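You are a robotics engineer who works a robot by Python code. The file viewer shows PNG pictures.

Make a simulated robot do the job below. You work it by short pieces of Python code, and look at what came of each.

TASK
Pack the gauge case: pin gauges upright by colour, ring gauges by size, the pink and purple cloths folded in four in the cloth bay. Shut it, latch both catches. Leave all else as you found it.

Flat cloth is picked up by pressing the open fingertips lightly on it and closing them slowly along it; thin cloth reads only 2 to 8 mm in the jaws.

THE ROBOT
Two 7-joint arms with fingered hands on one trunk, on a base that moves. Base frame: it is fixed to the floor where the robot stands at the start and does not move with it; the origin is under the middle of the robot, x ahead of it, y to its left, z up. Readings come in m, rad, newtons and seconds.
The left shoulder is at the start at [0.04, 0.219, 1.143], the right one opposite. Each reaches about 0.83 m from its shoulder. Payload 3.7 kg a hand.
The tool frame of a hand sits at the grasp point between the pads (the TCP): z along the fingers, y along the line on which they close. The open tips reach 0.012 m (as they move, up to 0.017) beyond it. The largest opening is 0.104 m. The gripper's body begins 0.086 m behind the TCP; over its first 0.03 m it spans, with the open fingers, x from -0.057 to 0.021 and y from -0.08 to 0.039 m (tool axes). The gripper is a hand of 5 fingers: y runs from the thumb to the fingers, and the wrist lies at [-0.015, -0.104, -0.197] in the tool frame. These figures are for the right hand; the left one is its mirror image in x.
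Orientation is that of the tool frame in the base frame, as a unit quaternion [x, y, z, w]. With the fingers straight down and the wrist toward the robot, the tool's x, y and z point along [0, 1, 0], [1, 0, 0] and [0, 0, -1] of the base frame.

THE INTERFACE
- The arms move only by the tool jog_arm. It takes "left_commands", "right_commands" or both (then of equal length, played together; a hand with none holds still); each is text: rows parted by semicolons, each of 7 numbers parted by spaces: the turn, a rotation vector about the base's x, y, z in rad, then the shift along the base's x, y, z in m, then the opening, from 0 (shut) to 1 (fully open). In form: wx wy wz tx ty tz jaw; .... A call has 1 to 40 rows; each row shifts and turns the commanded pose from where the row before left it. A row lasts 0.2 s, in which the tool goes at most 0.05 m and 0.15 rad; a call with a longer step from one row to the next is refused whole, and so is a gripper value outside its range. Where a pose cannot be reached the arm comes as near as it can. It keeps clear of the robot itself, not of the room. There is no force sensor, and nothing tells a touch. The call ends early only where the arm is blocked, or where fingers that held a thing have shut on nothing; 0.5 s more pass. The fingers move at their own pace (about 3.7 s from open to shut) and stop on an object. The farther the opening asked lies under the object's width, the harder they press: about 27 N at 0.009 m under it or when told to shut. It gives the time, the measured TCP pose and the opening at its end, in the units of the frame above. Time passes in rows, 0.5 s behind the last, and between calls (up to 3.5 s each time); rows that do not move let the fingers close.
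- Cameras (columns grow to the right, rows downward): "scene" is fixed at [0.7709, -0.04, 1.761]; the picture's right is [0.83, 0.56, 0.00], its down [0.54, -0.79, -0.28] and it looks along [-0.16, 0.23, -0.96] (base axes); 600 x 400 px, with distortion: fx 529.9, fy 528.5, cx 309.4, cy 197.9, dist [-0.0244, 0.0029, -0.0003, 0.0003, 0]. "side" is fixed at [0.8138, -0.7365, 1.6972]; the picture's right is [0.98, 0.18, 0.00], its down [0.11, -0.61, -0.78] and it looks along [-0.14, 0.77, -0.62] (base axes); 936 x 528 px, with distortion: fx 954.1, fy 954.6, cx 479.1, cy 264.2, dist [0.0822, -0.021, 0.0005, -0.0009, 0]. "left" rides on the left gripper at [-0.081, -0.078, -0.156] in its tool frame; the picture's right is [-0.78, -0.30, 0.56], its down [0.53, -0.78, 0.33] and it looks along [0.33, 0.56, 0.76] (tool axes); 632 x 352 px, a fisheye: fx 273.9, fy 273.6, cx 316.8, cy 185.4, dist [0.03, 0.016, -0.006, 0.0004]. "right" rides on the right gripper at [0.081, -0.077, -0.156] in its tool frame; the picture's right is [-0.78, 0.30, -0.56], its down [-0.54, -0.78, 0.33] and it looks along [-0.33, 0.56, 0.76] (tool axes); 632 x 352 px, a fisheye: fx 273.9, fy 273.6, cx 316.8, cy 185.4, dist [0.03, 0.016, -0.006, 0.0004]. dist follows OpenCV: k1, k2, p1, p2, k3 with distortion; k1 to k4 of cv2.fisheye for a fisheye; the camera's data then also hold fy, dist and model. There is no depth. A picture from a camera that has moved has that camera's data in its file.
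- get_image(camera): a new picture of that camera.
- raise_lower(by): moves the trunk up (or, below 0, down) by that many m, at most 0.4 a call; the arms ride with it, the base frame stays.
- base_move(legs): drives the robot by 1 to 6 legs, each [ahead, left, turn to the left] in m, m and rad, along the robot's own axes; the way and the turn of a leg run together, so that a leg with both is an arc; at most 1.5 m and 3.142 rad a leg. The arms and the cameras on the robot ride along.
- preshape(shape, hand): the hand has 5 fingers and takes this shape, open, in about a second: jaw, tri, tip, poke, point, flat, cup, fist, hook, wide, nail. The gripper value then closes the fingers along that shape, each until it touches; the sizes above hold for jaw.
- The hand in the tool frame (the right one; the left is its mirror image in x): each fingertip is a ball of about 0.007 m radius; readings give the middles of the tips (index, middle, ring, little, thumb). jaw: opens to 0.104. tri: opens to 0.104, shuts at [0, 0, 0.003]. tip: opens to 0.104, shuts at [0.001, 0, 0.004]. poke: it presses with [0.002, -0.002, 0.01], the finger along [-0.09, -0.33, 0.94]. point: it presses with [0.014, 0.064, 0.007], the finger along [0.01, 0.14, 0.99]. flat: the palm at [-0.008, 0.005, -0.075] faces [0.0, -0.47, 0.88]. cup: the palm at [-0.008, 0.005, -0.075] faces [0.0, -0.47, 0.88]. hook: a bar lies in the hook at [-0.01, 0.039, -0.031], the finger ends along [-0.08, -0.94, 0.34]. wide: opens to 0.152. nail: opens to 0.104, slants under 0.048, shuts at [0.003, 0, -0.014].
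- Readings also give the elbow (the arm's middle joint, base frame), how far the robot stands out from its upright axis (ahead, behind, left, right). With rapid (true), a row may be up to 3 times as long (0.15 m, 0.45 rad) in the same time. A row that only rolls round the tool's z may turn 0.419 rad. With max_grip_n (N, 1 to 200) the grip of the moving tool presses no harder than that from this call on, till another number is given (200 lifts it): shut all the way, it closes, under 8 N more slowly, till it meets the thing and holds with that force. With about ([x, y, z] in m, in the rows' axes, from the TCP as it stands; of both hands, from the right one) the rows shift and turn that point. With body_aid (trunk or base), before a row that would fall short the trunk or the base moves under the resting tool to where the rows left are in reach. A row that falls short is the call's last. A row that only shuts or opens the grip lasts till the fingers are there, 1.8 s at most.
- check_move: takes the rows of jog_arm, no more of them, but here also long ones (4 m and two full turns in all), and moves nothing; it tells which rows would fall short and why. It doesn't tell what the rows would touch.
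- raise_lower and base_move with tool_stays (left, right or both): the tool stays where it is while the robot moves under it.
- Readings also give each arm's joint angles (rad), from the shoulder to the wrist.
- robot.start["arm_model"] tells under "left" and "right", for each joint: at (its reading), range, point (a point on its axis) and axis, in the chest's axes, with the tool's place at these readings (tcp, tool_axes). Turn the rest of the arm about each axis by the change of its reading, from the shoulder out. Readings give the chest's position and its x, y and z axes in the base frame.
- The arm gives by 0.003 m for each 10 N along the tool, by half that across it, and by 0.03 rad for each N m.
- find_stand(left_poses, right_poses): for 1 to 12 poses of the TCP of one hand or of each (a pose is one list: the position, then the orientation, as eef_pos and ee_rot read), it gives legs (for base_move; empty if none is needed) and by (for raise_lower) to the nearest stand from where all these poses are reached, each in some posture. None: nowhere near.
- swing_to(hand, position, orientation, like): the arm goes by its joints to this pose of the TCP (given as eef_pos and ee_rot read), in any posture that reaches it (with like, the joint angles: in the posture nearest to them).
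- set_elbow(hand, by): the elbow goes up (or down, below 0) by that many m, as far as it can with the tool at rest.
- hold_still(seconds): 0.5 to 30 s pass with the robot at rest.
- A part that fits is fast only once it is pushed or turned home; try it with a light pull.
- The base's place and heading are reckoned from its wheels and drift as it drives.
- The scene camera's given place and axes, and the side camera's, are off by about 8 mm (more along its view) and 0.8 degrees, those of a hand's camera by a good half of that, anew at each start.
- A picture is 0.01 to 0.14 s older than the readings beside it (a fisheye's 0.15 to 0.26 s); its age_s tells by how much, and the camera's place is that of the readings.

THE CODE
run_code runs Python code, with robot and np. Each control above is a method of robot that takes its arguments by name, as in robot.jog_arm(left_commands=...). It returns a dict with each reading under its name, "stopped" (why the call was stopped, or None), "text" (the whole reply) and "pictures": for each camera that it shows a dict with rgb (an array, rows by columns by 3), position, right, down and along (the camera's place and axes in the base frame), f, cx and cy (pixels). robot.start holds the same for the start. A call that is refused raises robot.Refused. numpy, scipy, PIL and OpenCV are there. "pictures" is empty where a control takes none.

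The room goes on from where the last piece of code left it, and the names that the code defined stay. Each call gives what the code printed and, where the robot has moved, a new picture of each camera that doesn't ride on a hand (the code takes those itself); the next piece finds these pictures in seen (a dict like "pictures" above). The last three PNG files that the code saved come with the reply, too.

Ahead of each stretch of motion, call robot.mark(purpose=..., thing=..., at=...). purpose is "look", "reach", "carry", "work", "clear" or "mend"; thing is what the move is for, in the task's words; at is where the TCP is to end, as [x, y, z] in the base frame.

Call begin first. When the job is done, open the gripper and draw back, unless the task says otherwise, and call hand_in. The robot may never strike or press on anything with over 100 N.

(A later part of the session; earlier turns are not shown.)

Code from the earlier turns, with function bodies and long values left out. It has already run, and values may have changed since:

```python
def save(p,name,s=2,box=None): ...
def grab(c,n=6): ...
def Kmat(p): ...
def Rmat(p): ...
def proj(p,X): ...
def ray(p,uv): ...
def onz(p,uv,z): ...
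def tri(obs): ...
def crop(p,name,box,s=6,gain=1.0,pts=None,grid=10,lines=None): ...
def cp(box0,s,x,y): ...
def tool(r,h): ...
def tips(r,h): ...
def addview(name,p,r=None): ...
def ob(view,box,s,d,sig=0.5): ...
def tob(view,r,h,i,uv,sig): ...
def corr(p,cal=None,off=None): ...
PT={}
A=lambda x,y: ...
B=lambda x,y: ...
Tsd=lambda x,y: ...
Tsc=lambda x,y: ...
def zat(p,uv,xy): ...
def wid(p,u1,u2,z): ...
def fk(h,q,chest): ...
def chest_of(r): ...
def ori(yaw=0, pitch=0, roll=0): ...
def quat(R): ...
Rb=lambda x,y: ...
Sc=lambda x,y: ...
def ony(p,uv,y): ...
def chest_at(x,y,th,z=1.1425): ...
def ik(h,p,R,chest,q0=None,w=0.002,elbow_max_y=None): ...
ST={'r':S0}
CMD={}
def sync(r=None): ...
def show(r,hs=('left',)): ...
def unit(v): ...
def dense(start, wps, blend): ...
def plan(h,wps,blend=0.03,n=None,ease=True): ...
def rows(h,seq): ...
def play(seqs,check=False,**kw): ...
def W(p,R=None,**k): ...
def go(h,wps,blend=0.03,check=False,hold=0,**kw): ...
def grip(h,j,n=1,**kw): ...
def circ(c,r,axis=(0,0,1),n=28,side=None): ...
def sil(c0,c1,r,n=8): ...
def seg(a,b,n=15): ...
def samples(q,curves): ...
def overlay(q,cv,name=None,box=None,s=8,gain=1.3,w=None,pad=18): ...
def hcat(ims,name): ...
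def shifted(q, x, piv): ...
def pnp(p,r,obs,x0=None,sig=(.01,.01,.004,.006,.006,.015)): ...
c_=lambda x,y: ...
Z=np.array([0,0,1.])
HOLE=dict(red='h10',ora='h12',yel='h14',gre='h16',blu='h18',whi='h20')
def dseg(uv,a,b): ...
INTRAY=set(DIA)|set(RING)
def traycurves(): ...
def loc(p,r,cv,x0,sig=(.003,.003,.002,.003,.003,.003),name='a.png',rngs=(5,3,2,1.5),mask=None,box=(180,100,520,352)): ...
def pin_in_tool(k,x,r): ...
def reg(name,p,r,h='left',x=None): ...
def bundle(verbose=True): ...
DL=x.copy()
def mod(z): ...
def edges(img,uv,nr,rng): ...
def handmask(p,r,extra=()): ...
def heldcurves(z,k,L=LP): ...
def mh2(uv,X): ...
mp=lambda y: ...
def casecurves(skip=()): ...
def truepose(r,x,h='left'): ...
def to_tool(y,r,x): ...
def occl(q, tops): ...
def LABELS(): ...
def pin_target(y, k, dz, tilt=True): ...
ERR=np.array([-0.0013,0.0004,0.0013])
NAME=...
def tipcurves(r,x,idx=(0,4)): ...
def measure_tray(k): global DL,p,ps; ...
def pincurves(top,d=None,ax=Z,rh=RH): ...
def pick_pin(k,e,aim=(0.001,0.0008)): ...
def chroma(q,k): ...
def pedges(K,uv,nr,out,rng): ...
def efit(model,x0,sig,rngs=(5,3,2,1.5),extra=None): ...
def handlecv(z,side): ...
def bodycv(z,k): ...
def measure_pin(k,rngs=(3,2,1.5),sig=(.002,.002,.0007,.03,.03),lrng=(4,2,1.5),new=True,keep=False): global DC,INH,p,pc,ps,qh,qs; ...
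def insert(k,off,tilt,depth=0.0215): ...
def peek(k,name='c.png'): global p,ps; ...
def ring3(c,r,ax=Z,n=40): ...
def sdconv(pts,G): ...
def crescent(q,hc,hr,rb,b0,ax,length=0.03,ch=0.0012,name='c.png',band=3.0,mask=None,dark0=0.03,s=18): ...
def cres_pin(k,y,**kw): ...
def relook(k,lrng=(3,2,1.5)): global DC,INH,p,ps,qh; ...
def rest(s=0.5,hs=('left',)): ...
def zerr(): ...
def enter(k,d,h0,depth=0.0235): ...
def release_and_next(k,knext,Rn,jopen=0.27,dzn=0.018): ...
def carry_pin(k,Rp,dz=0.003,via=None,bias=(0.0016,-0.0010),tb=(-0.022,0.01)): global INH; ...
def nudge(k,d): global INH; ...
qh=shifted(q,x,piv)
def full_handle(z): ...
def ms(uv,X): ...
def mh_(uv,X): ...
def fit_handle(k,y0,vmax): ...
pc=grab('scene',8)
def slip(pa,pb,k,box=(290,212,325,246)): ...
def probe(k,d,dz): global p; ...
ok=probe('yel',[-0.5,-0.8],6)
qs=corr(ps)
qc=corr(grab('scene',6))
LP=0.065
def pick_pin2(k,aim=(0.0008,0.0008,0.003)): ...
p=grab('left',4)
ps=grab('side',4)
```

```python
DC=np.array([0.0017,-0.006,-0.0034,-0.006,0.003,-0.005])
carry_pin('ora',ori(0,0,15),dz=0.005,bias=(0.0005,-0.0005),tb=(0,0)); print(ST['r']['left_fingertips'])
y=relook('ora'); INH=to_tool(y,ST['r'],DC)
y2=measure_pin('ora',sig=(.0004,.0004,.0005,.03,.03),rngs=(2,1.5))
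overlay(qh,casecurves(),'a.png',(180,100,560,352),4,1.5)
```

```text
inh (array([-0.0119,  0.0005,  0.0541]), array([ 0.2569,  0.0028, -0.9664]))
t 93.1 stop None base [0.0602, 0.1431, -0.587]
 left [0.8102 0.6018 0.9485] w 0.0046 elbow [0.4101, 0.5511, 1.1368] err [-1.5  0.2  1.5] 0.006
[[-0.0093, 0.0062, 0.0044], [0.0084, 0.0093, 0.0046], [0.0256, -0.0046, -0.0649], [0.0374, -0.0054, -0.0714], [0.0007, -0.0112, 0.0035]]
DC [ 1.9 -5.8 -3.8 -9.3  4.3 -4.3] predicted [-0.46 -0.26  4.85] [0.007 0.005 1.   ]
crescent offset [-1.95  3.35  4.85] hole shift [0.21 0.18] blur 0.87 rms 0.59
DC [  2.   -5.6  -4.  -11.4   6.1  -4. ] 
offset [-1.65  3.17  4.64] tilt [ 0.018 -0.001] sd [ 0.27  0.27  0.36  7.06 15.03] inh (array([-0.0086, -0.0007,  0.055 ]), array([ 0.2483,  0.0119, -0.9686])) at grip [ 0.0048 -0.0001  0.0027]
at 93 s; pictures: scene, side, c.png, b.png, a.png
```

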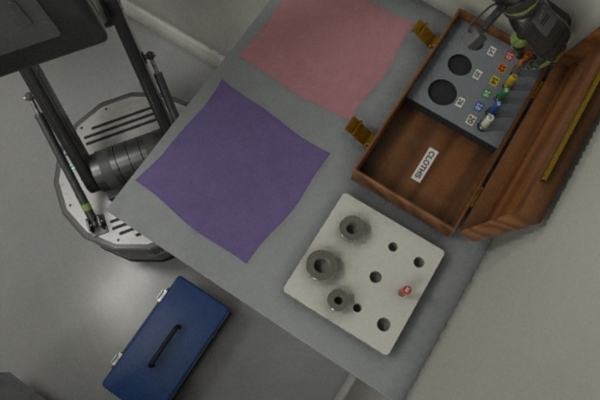

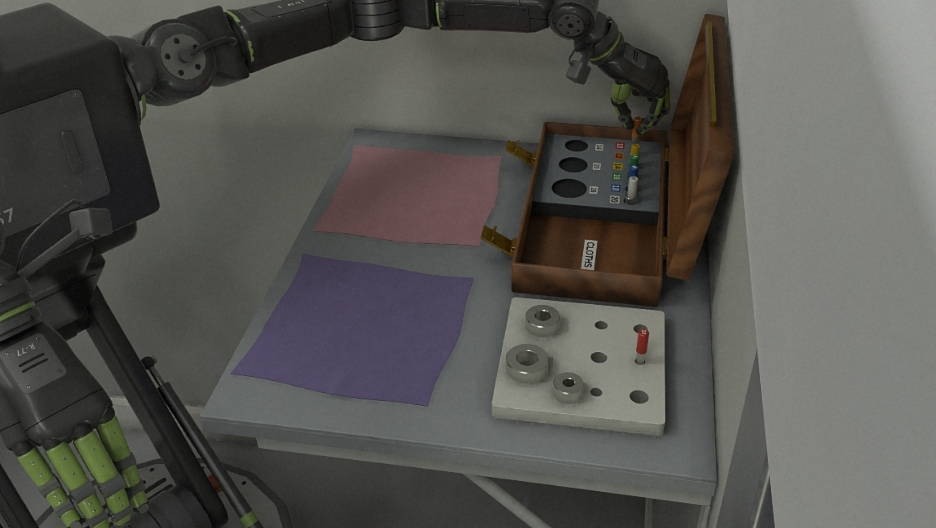

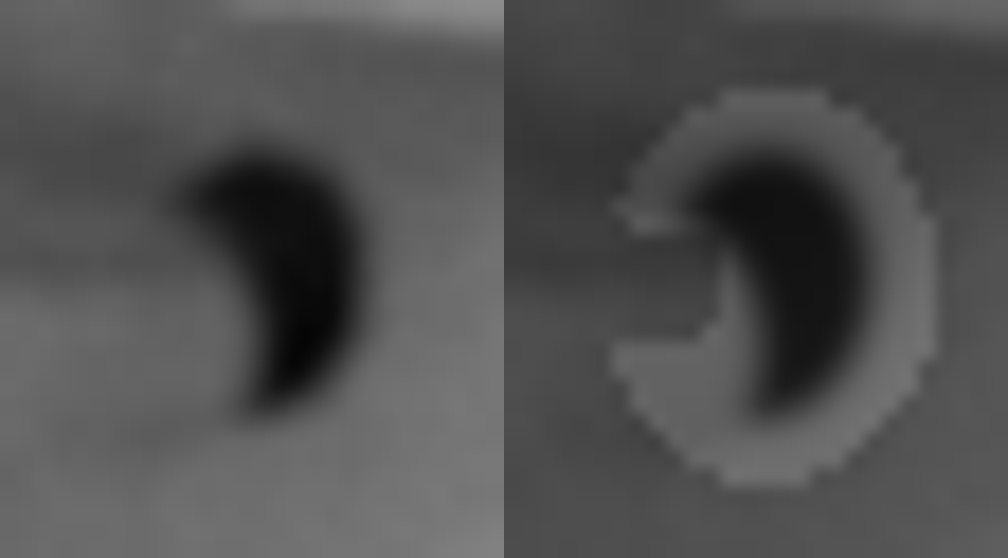

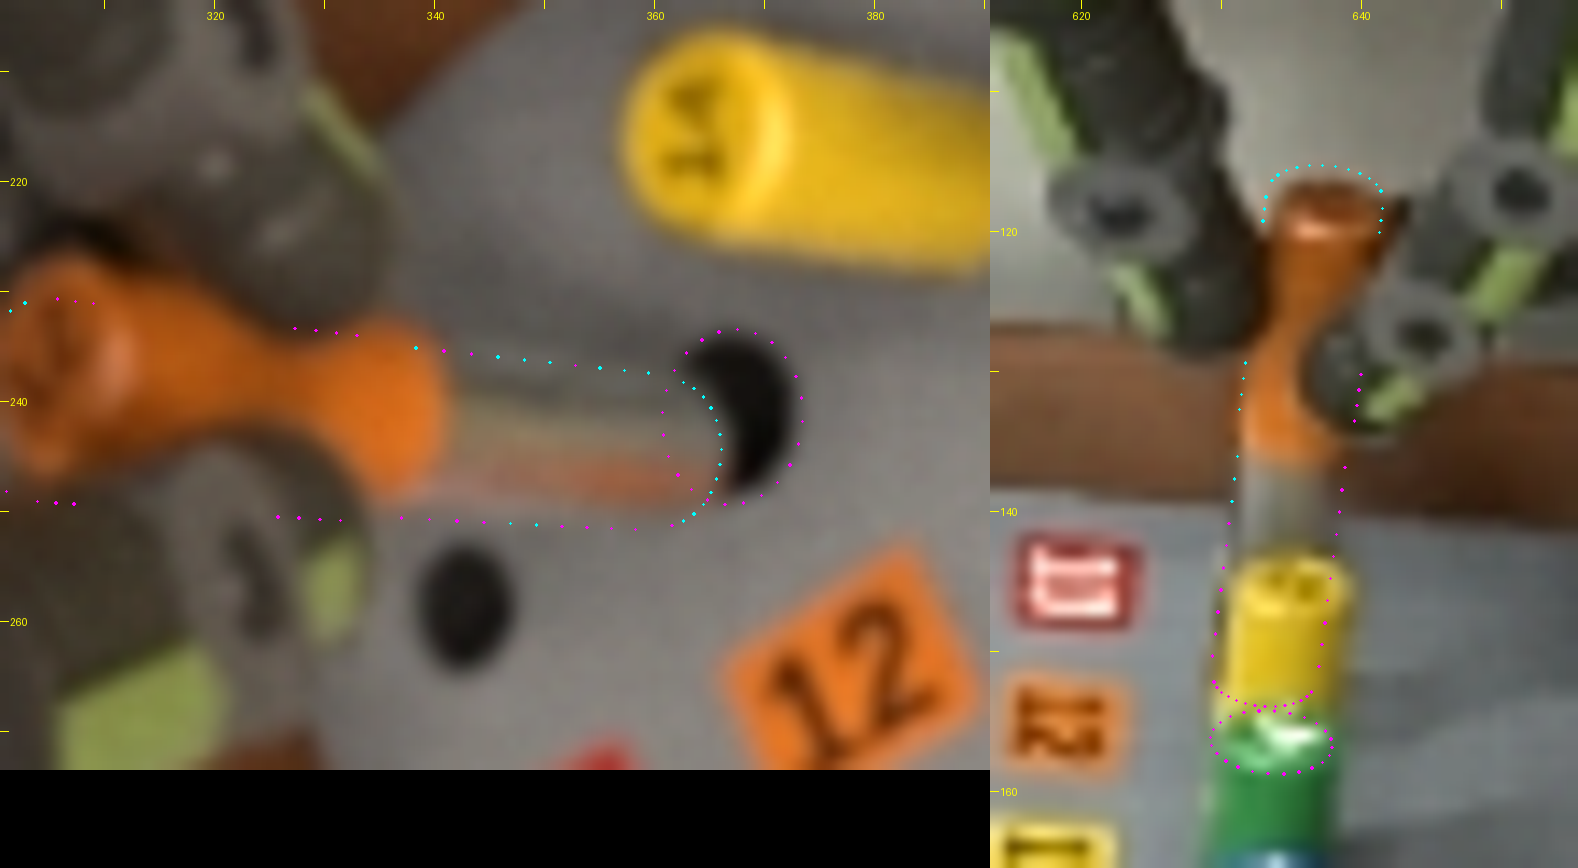

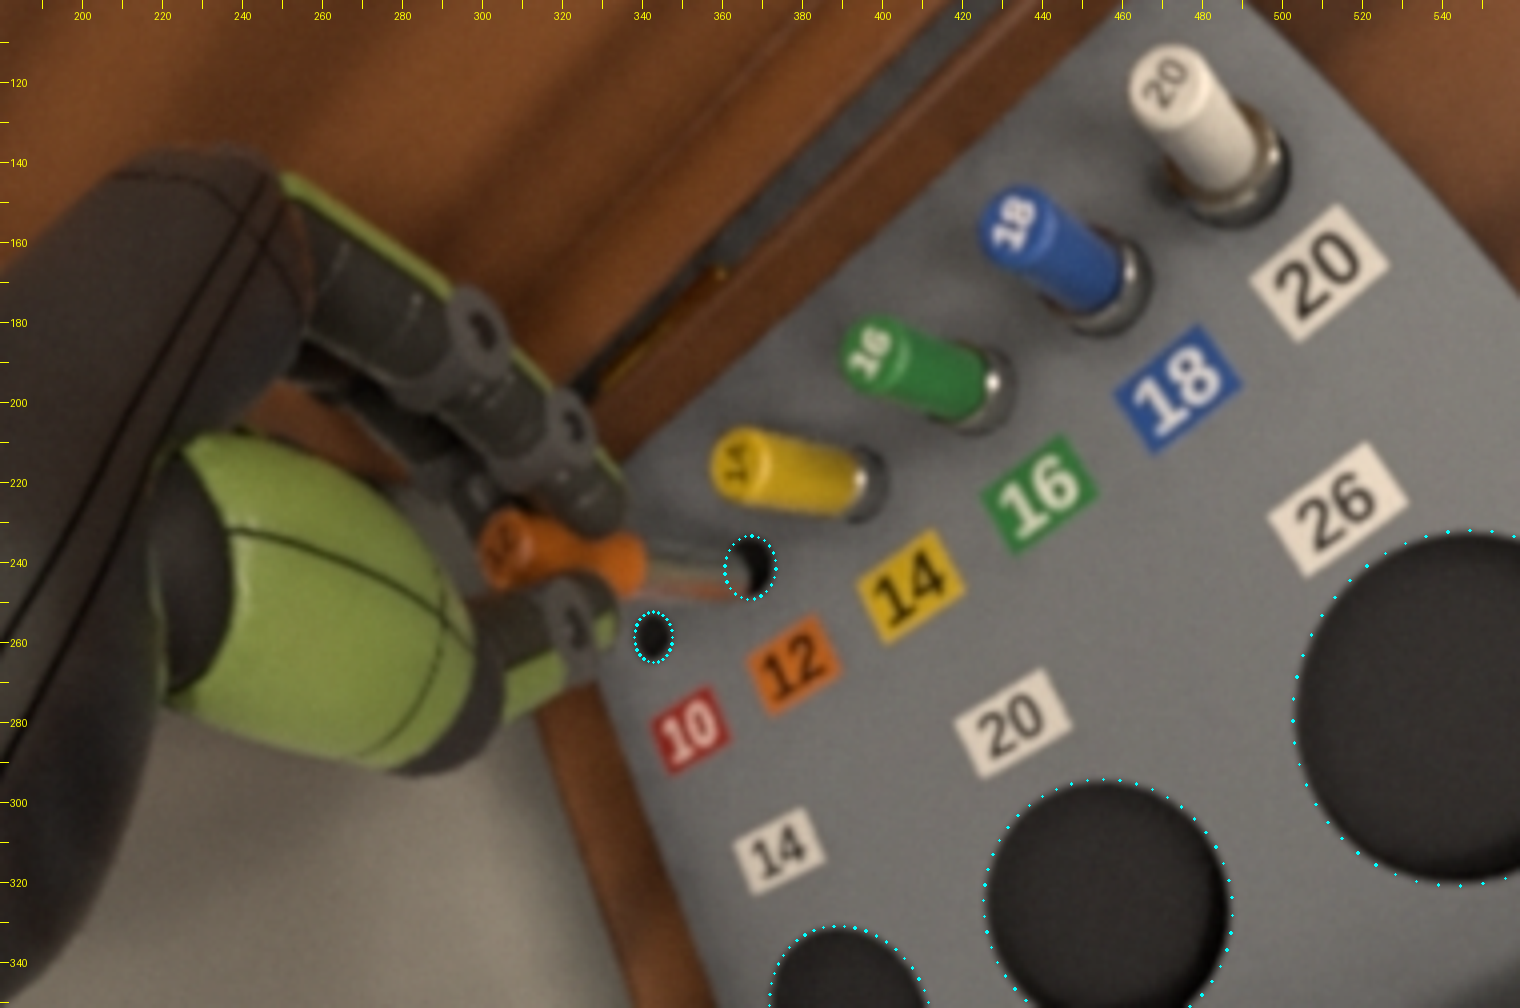

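```python
top,res=tri([(qh,(306.1,236.3)),(qs,(637.5,118.3))]); print((top-PT['h12'])*1000,res)
h=top[2]-PT['h12'][2]-LP; b=PT['h12']+[-0.002,0.003,h]; ax=unit(top-b)
o=cres_pin('ora',np.r_[b,ax[:2]/ax[2]]); ax=unit(top-PT['h12']-o); print(ax)
y=np.r_[PT['h12']+o,ax[:2]/ax[2]]
qc=corr(pc)
hcat([overlay(qh,full_handle(y)+bodycv(y,'ora'),None,(292,215,385,270),11,1.9),overlay(qs,full_handle(y)+bodycv(y,'ora'),None,(620,108,652,162),14,2.2),overlay(qc,full_handle(y)+bodycv(y,'ora'),None,(502,45,536,85),12,2.2)],'a.png')
```

```text
[-0.2551 -1.1035 69.497 ] [array([0.1, 0. ]), array([ 0., -0.])]
crescent offset [-1.63  3.79  4.5 ] hole shift [0.12 0.1 ] blur 0.86 rms 0.74
[ 0.0211 -0.075   0.997 ]
at 93 s; pictures: c.png, a.png
```

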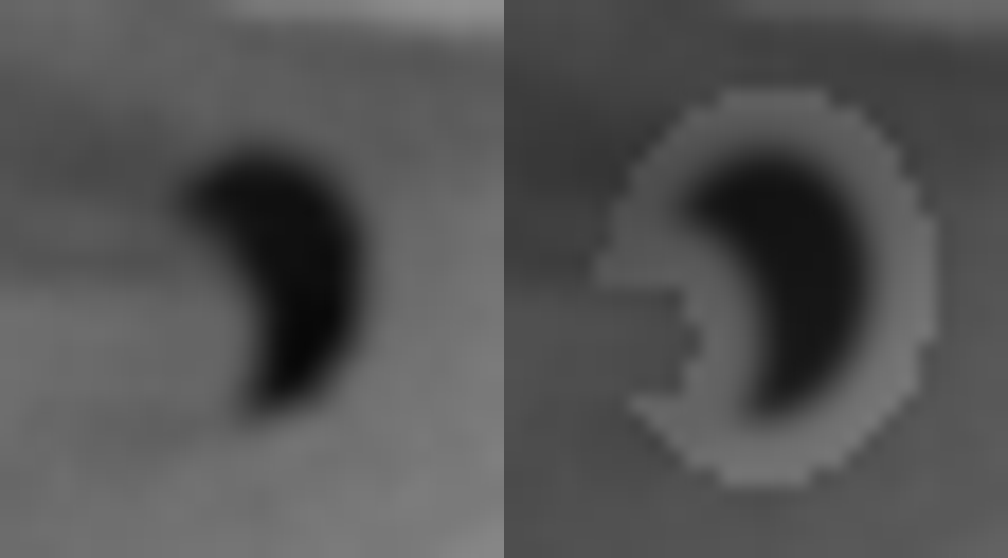

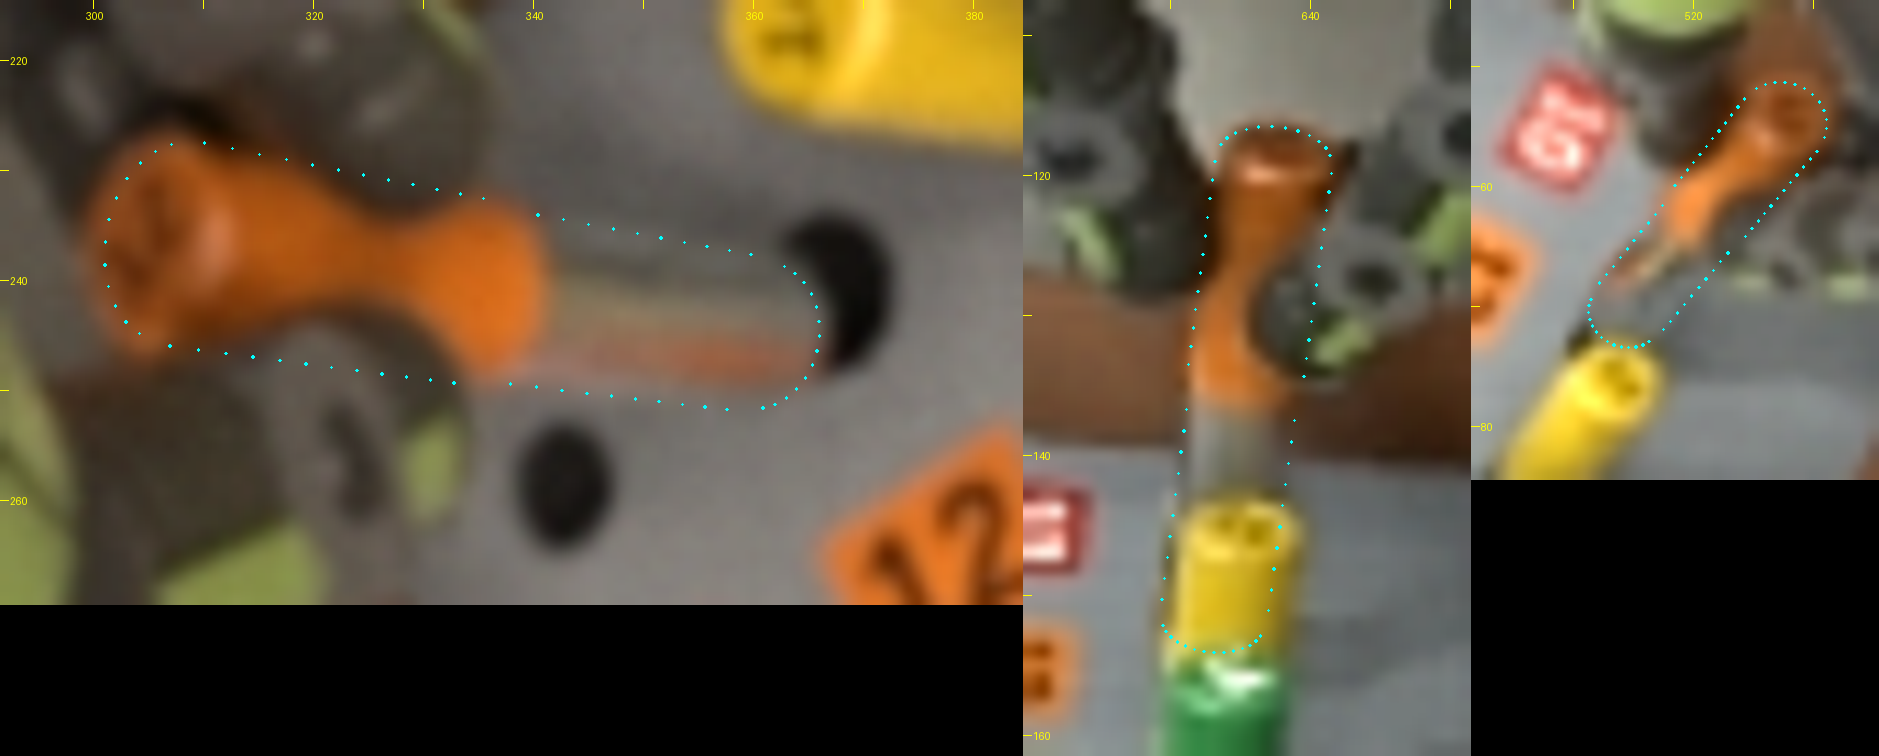

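```python
INH=to_tool(y,ST['r'],DC); t,Rt=pin_target(y,'ora',0.0025)
go('left',[W(t,Rt,v=0.003,w=0.03)],hold=3)
DC[3:]=[-0.008,0.003,-0.0045]; p_prev=p
y=relook('ora'); print('slip',slip(p_prev,p,'ora'))
ps=grab('side',8); pc=grab('scene',8); qs=corr(ps); qc=corr(pc)
def views(y,k,name='a.png'):
    u=proj(qs,y[:3])[0].astype(int); v=proj(qc,y[:3])[0].astype(int); cv=full_handle(y)+bodycv(y,k)
    hcat([overlay(qh,cv,None,(292,212,385,270),10,1.9),overlay(qs,cv,None,(u[0]-12,u[1]-44,u[0]+18,u[1]+8),14,2.2),overlay(qc,cv,None,(v[0]-10,v[1]-28,v[0]+24,v[1]+10),14,2.2)],name)
views(y,'ora')
```

```text
t 94.5 stop None base [0.0602, 0.1431, -0.587]
 left [0.8107 0.6021 0.9469] w 0.0046 elbow [0.406, 0.5539, 1.145] err [-1.5  0.1  1.6] 0.004
DC [  2.   -6.   -3.9 -10.9   4.8  -5.1] predicted [ 0.48 -0.1   2.7 ] [-0.007 -0.006  1.   ]
crescent offset [0.55 0.11 2.7 ] hole shift [0.17 0.11] blur 0.83 rms 0.74
slip [-0.142  -0.2132]
at 95 s; pictures: scene, side, c.png, a.png
```

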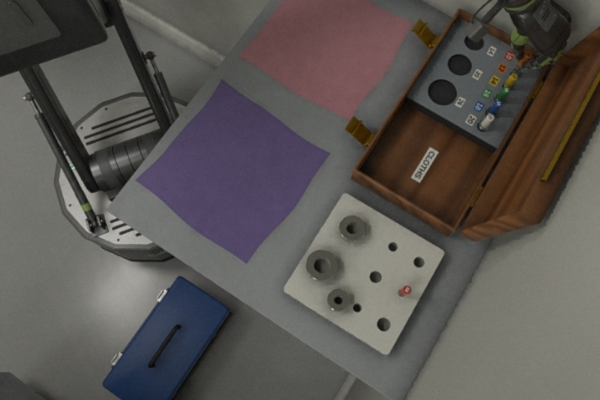

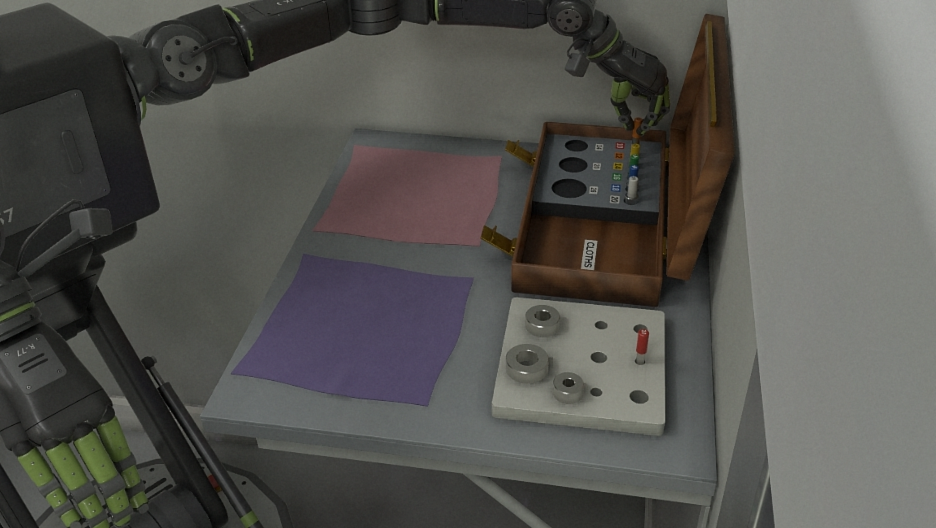

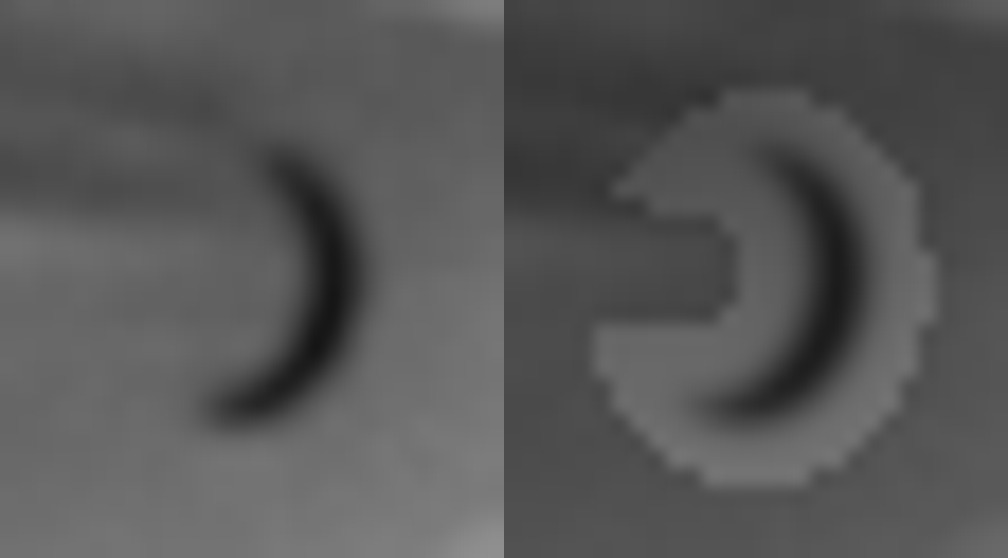

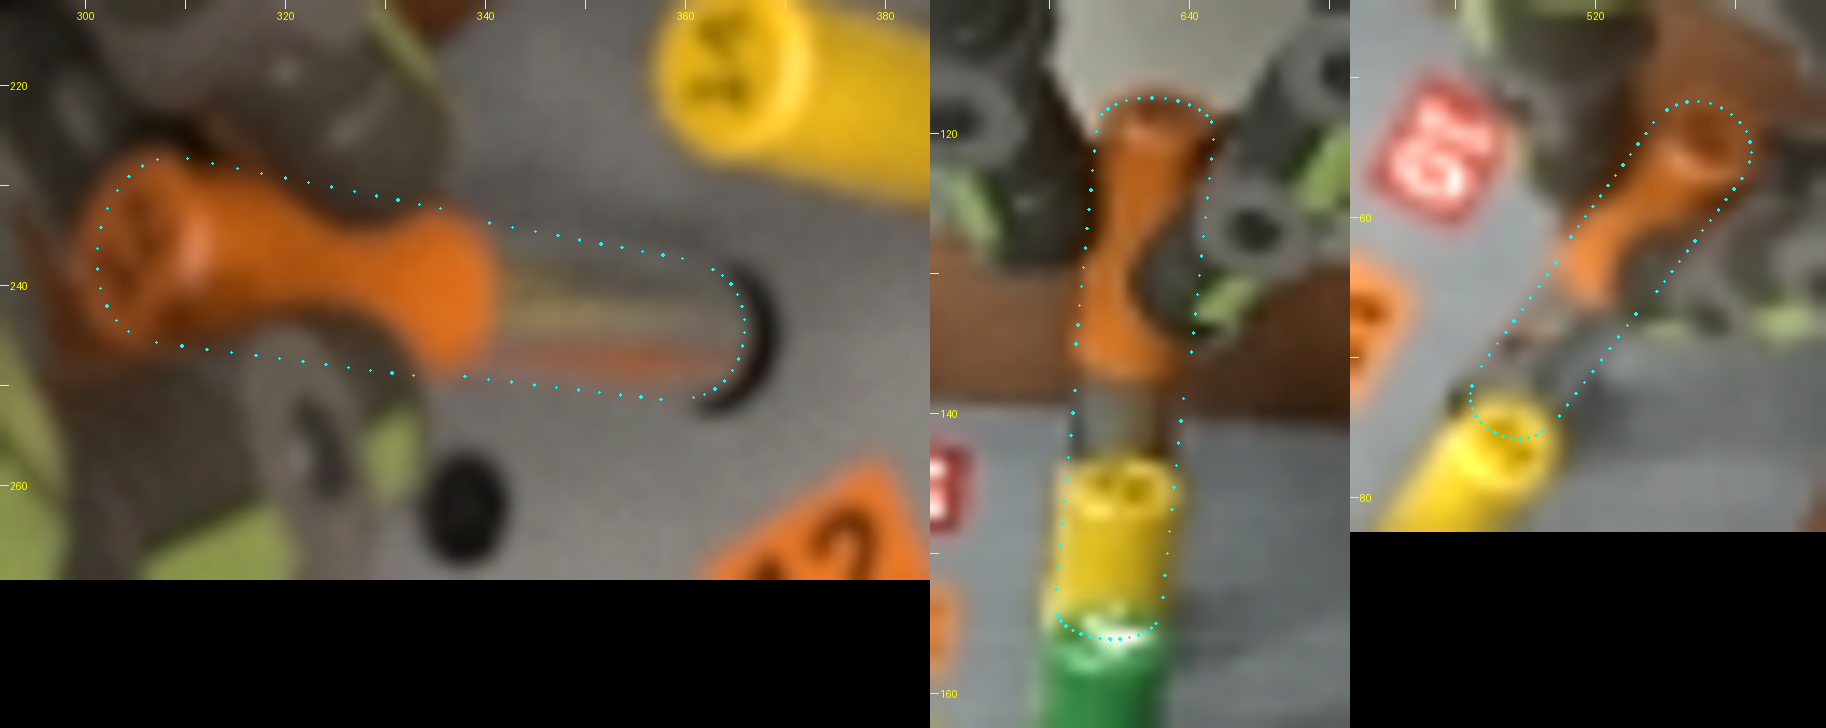

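```python
ok=probe('ora',[-0.3,0.2],6.0); print(ok)
```

```text
t 96.0 stop None base [0.0602, 0.1431, -0.587]
 left [0.8101 0.6022 0.9408] w 0.0047 elbow [0.4057, 0.5551, 1.1461] err [-1.8  0.   1.5] 0.004
slip px [0.2505 0.0373] dzerr -0.09999999999998899
True
at 96 s; pictures: scene, side, c.png
```

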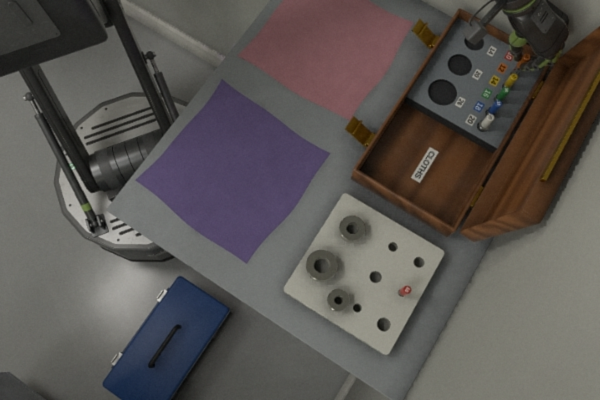

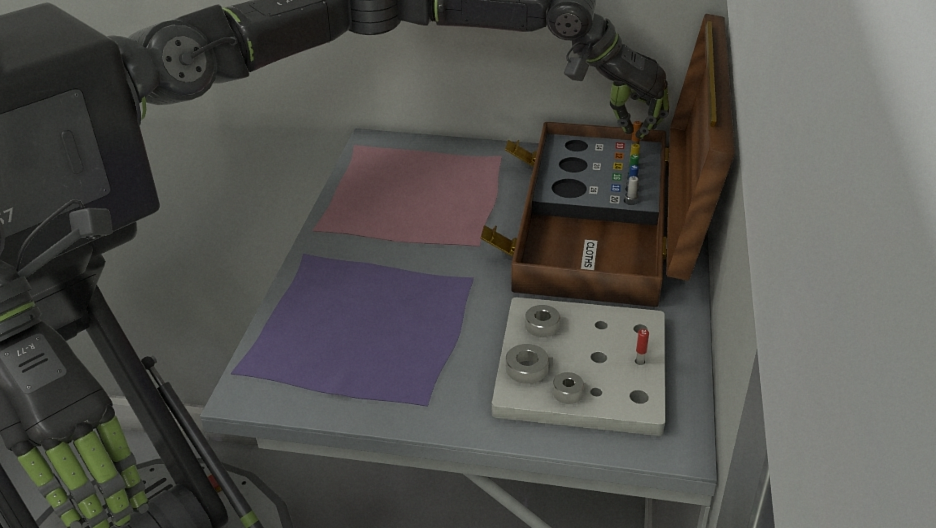

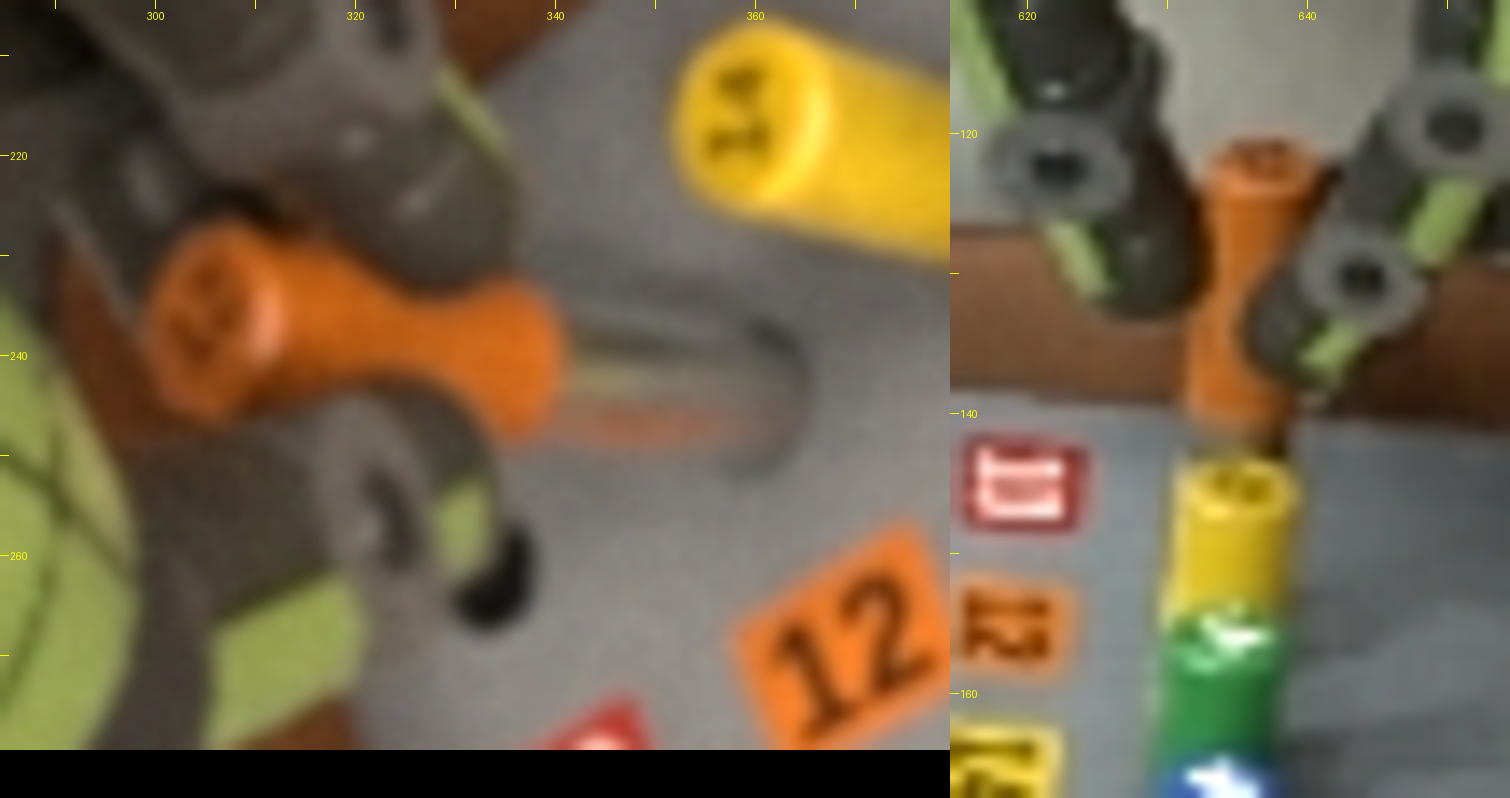

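```python
go('left',[W(CMD['left'][0]+[0.0002,0,-0.018],v=0.005)])
assert zerr()<0.0035
release_and_next('ora','red',ori(-15,0,28),dzn=0.021)
INTRAY={'red','rS','rM','rL'}
e=measure_tray('red')
pc=grab('scene',6); qc=corr(pc); P,R=truepose(ST['r'],DL)
yh=np.array([np.sin(np.radians(15)),np.cos(np.radians(15)),0]); xh=np.cross(yh,Z)
L=[proj(qc,[P+yh*0.035+Z*h-xh*0.1,P+yh*0.035+Z*h+xh*0.06]) for h in(0.04,0.09)]
crop(qc,'c.png',(300,200,470,370),7,2.0,lines=L,pts=proj(qc,P+np.array(ST['r']['left_fingertips'])@R.T))
```

```text
t 97.3 stop None base [0.0602, 0.1431, -0.587]
 left [0.8102 0.602  0.9224] w 0.0050 elbow [0.407, 0.554, 1.1422] err [-1.9 -0.2  1.1] 0.004
t 98.8 stop None base [0.0602, 0.1431, -0.587]
 left [0.8102 0.602  0.9228] w 0.0298 elbow [0.407, 0.554, 1.1422] err [-1.9 -0.2  1.5] 0.004
t 103.2 stop None base [0.0602, 0.1431, -0.587]
 left [0.8492 0.1429 0.9451] w 0.0298 elbow [0.5188, 0.292, 1.0561] err [-1.6 -0.5  1.4] 0.004
DL [-2.  -5.7 -0.7 -3.6 -2.7 -1.9] sd [0.21 0.28 0.42 2.94 2.89 2.04] in tool [-8.977  -0.7551 19.018 ]
at 103 s; pictures: scene, side, a.png, c.png
```

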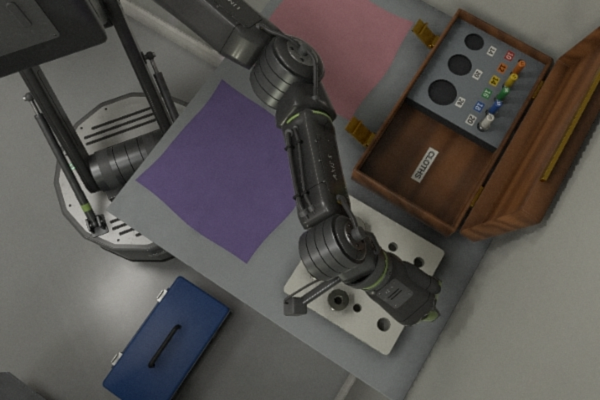

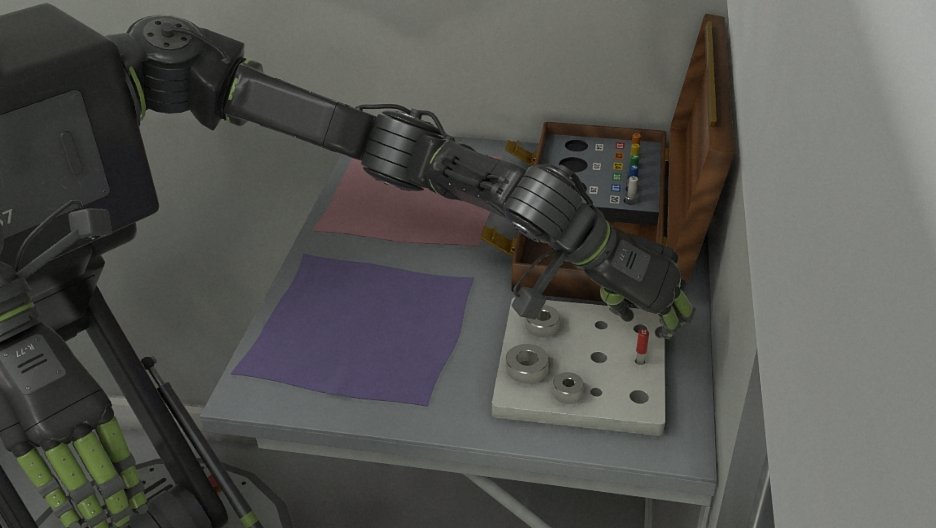

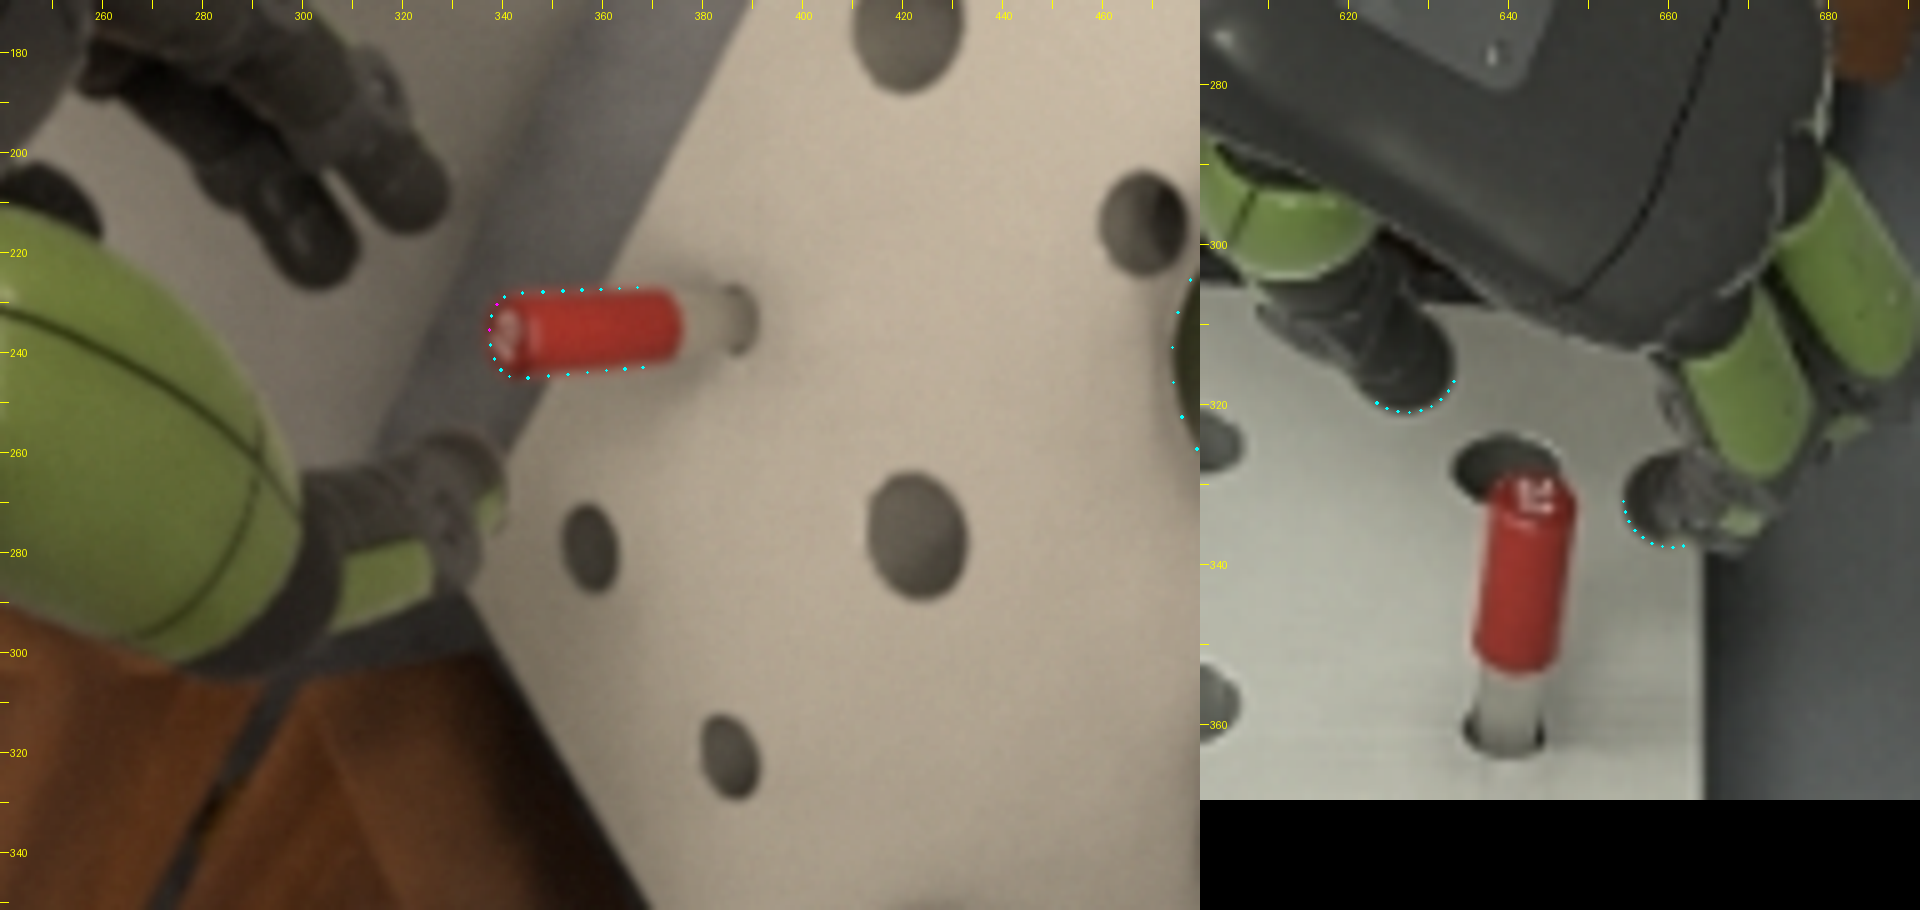

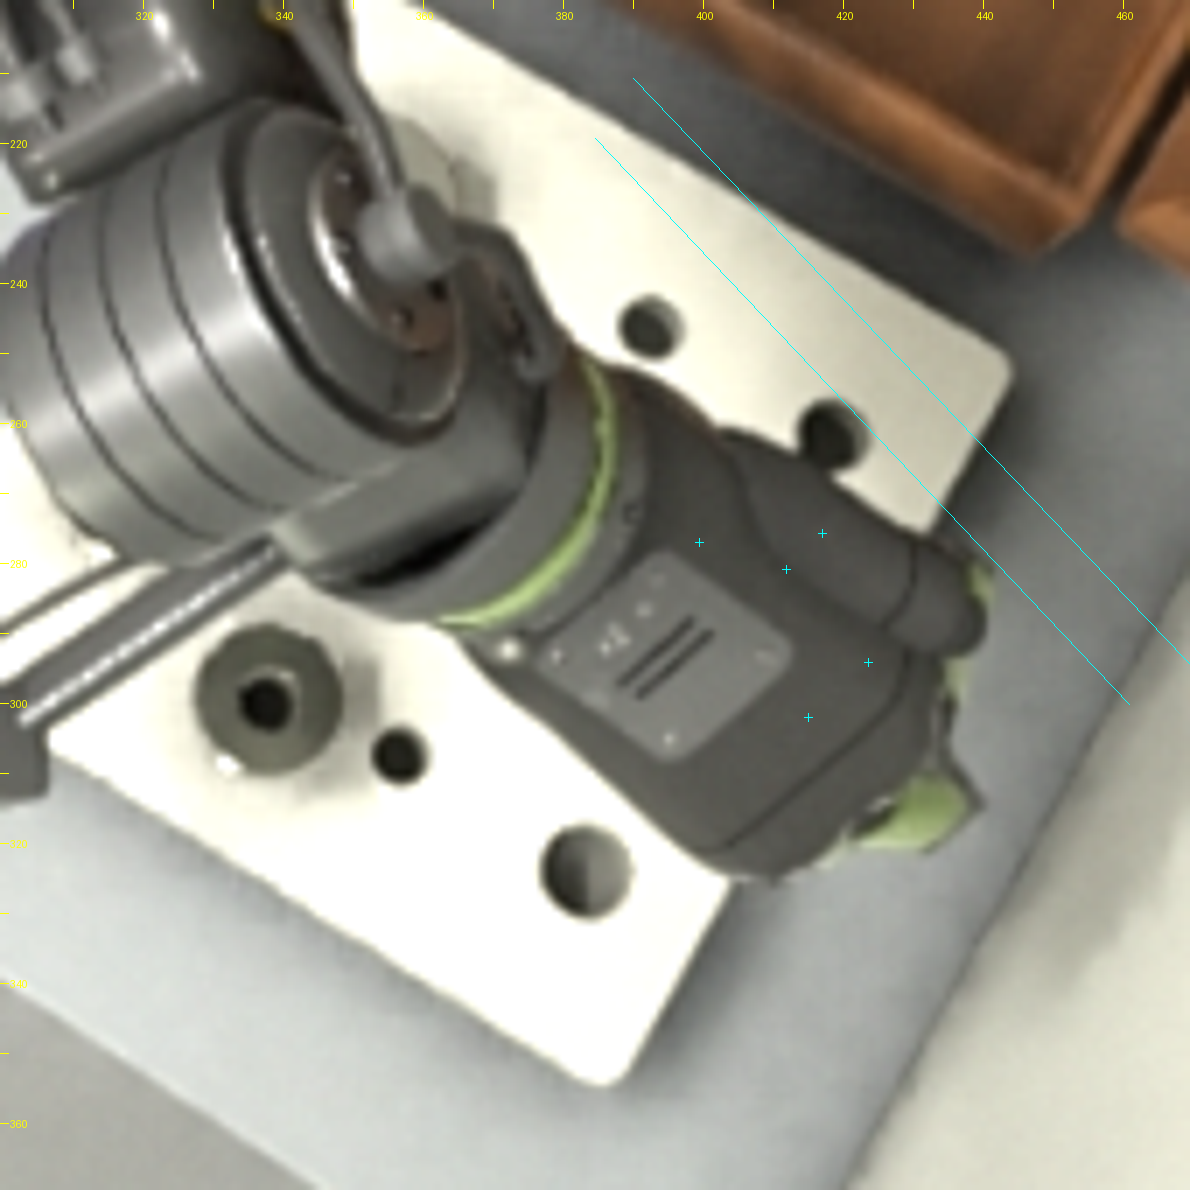

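```python
pick_pin2('red')
r=ST['r']; c=CMD['left'][0].copy(); P,R=truepose(r,DL); Rc=CMD['left'][1]
INH=(R.T@(PT['red']-Z*LP-P),R.T@Z); print(INH)
Rp=ori(-12,0,26)
t=PT['h10']+Z*0.006-Rp@(INH[0]+[0.003,0,0.0012])-DC[:3]-ERR
robot.mark(purpose='carry',thing=NAME['red'],at=(t-Z*0.028).tolist())
H=c[2]+0.09
r=go('left',[W(c+Z*0.025,v=0.01,b=0.003),W([c[0],c[1],H-0.003],v=0.03,b=0.018),W([0.79,0.215,H],v=0.045,b=0.03),W([t[0]-0.003,t[1]-0.025,H],Rp,v=0.045)],blend=0.035,hold=2)
print(r['left_fingertips'])
p=grab('left',8); ps=grab('side',8); pc=grab('scene',8); qs=corr(ps); qc=corr(pc); qh=shifted(corr(p),DC,tool(r,'left')[0])
P,R=truepose(r,DC); ax=R@INH[1]; y=np.r_[P+R@INH[0],ax[:2]/ax[2]]; views(y,'red')
```

```text
d [-0.0017 -0.0008 -0.0307]
t 104.7 stop None base [0.0602, 0.1431, -0.587]
 left [0.8472 0.1428 0.9148] w 0.0224 elbow [0.515, 0.2938, 1.041] err [-1.9  0.2  1.8] 0.005
t 106.2 stop None base [0.0602, 0.1431, -0.587]
 left [0.8469 0.1426 0.9146] w 0.0027 elbow [0.515, 0.2938, 1.041] err [-2.2  0.   1.6] 0.005
[[-0.0085, 0.0099, 0.0037], [0.0085, 0.0087, 0.0046], [0.0252, -0.0073, -0.0589], [0.0355, -0.0067, -0.0656], [0.0, -0.0115, 0.0033]]
(array([-0.0241,  0.0012,  0.05  ]), array([ 0.4632,  0.006 , -0.8862]))
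t 110.2 stop None base [0.0602, 0.1431, -0.587]
 left [0.8048 0.6078 1.0043] w 0.0046 elbow [0.393, 0.5629, 1.1679] err [-1.9  0.6  1.3] 0.006
[[-0.0086, 0.0085, 0.0026], [0.0078, 0.0077, 0.0046], [0.0251, -0.0034, -0.0666], [0.0369, -0.0059, -0.0701], [0.0, -0.0115, 0.0033]]
at 110 s; pictures: scene, side, a.png
```

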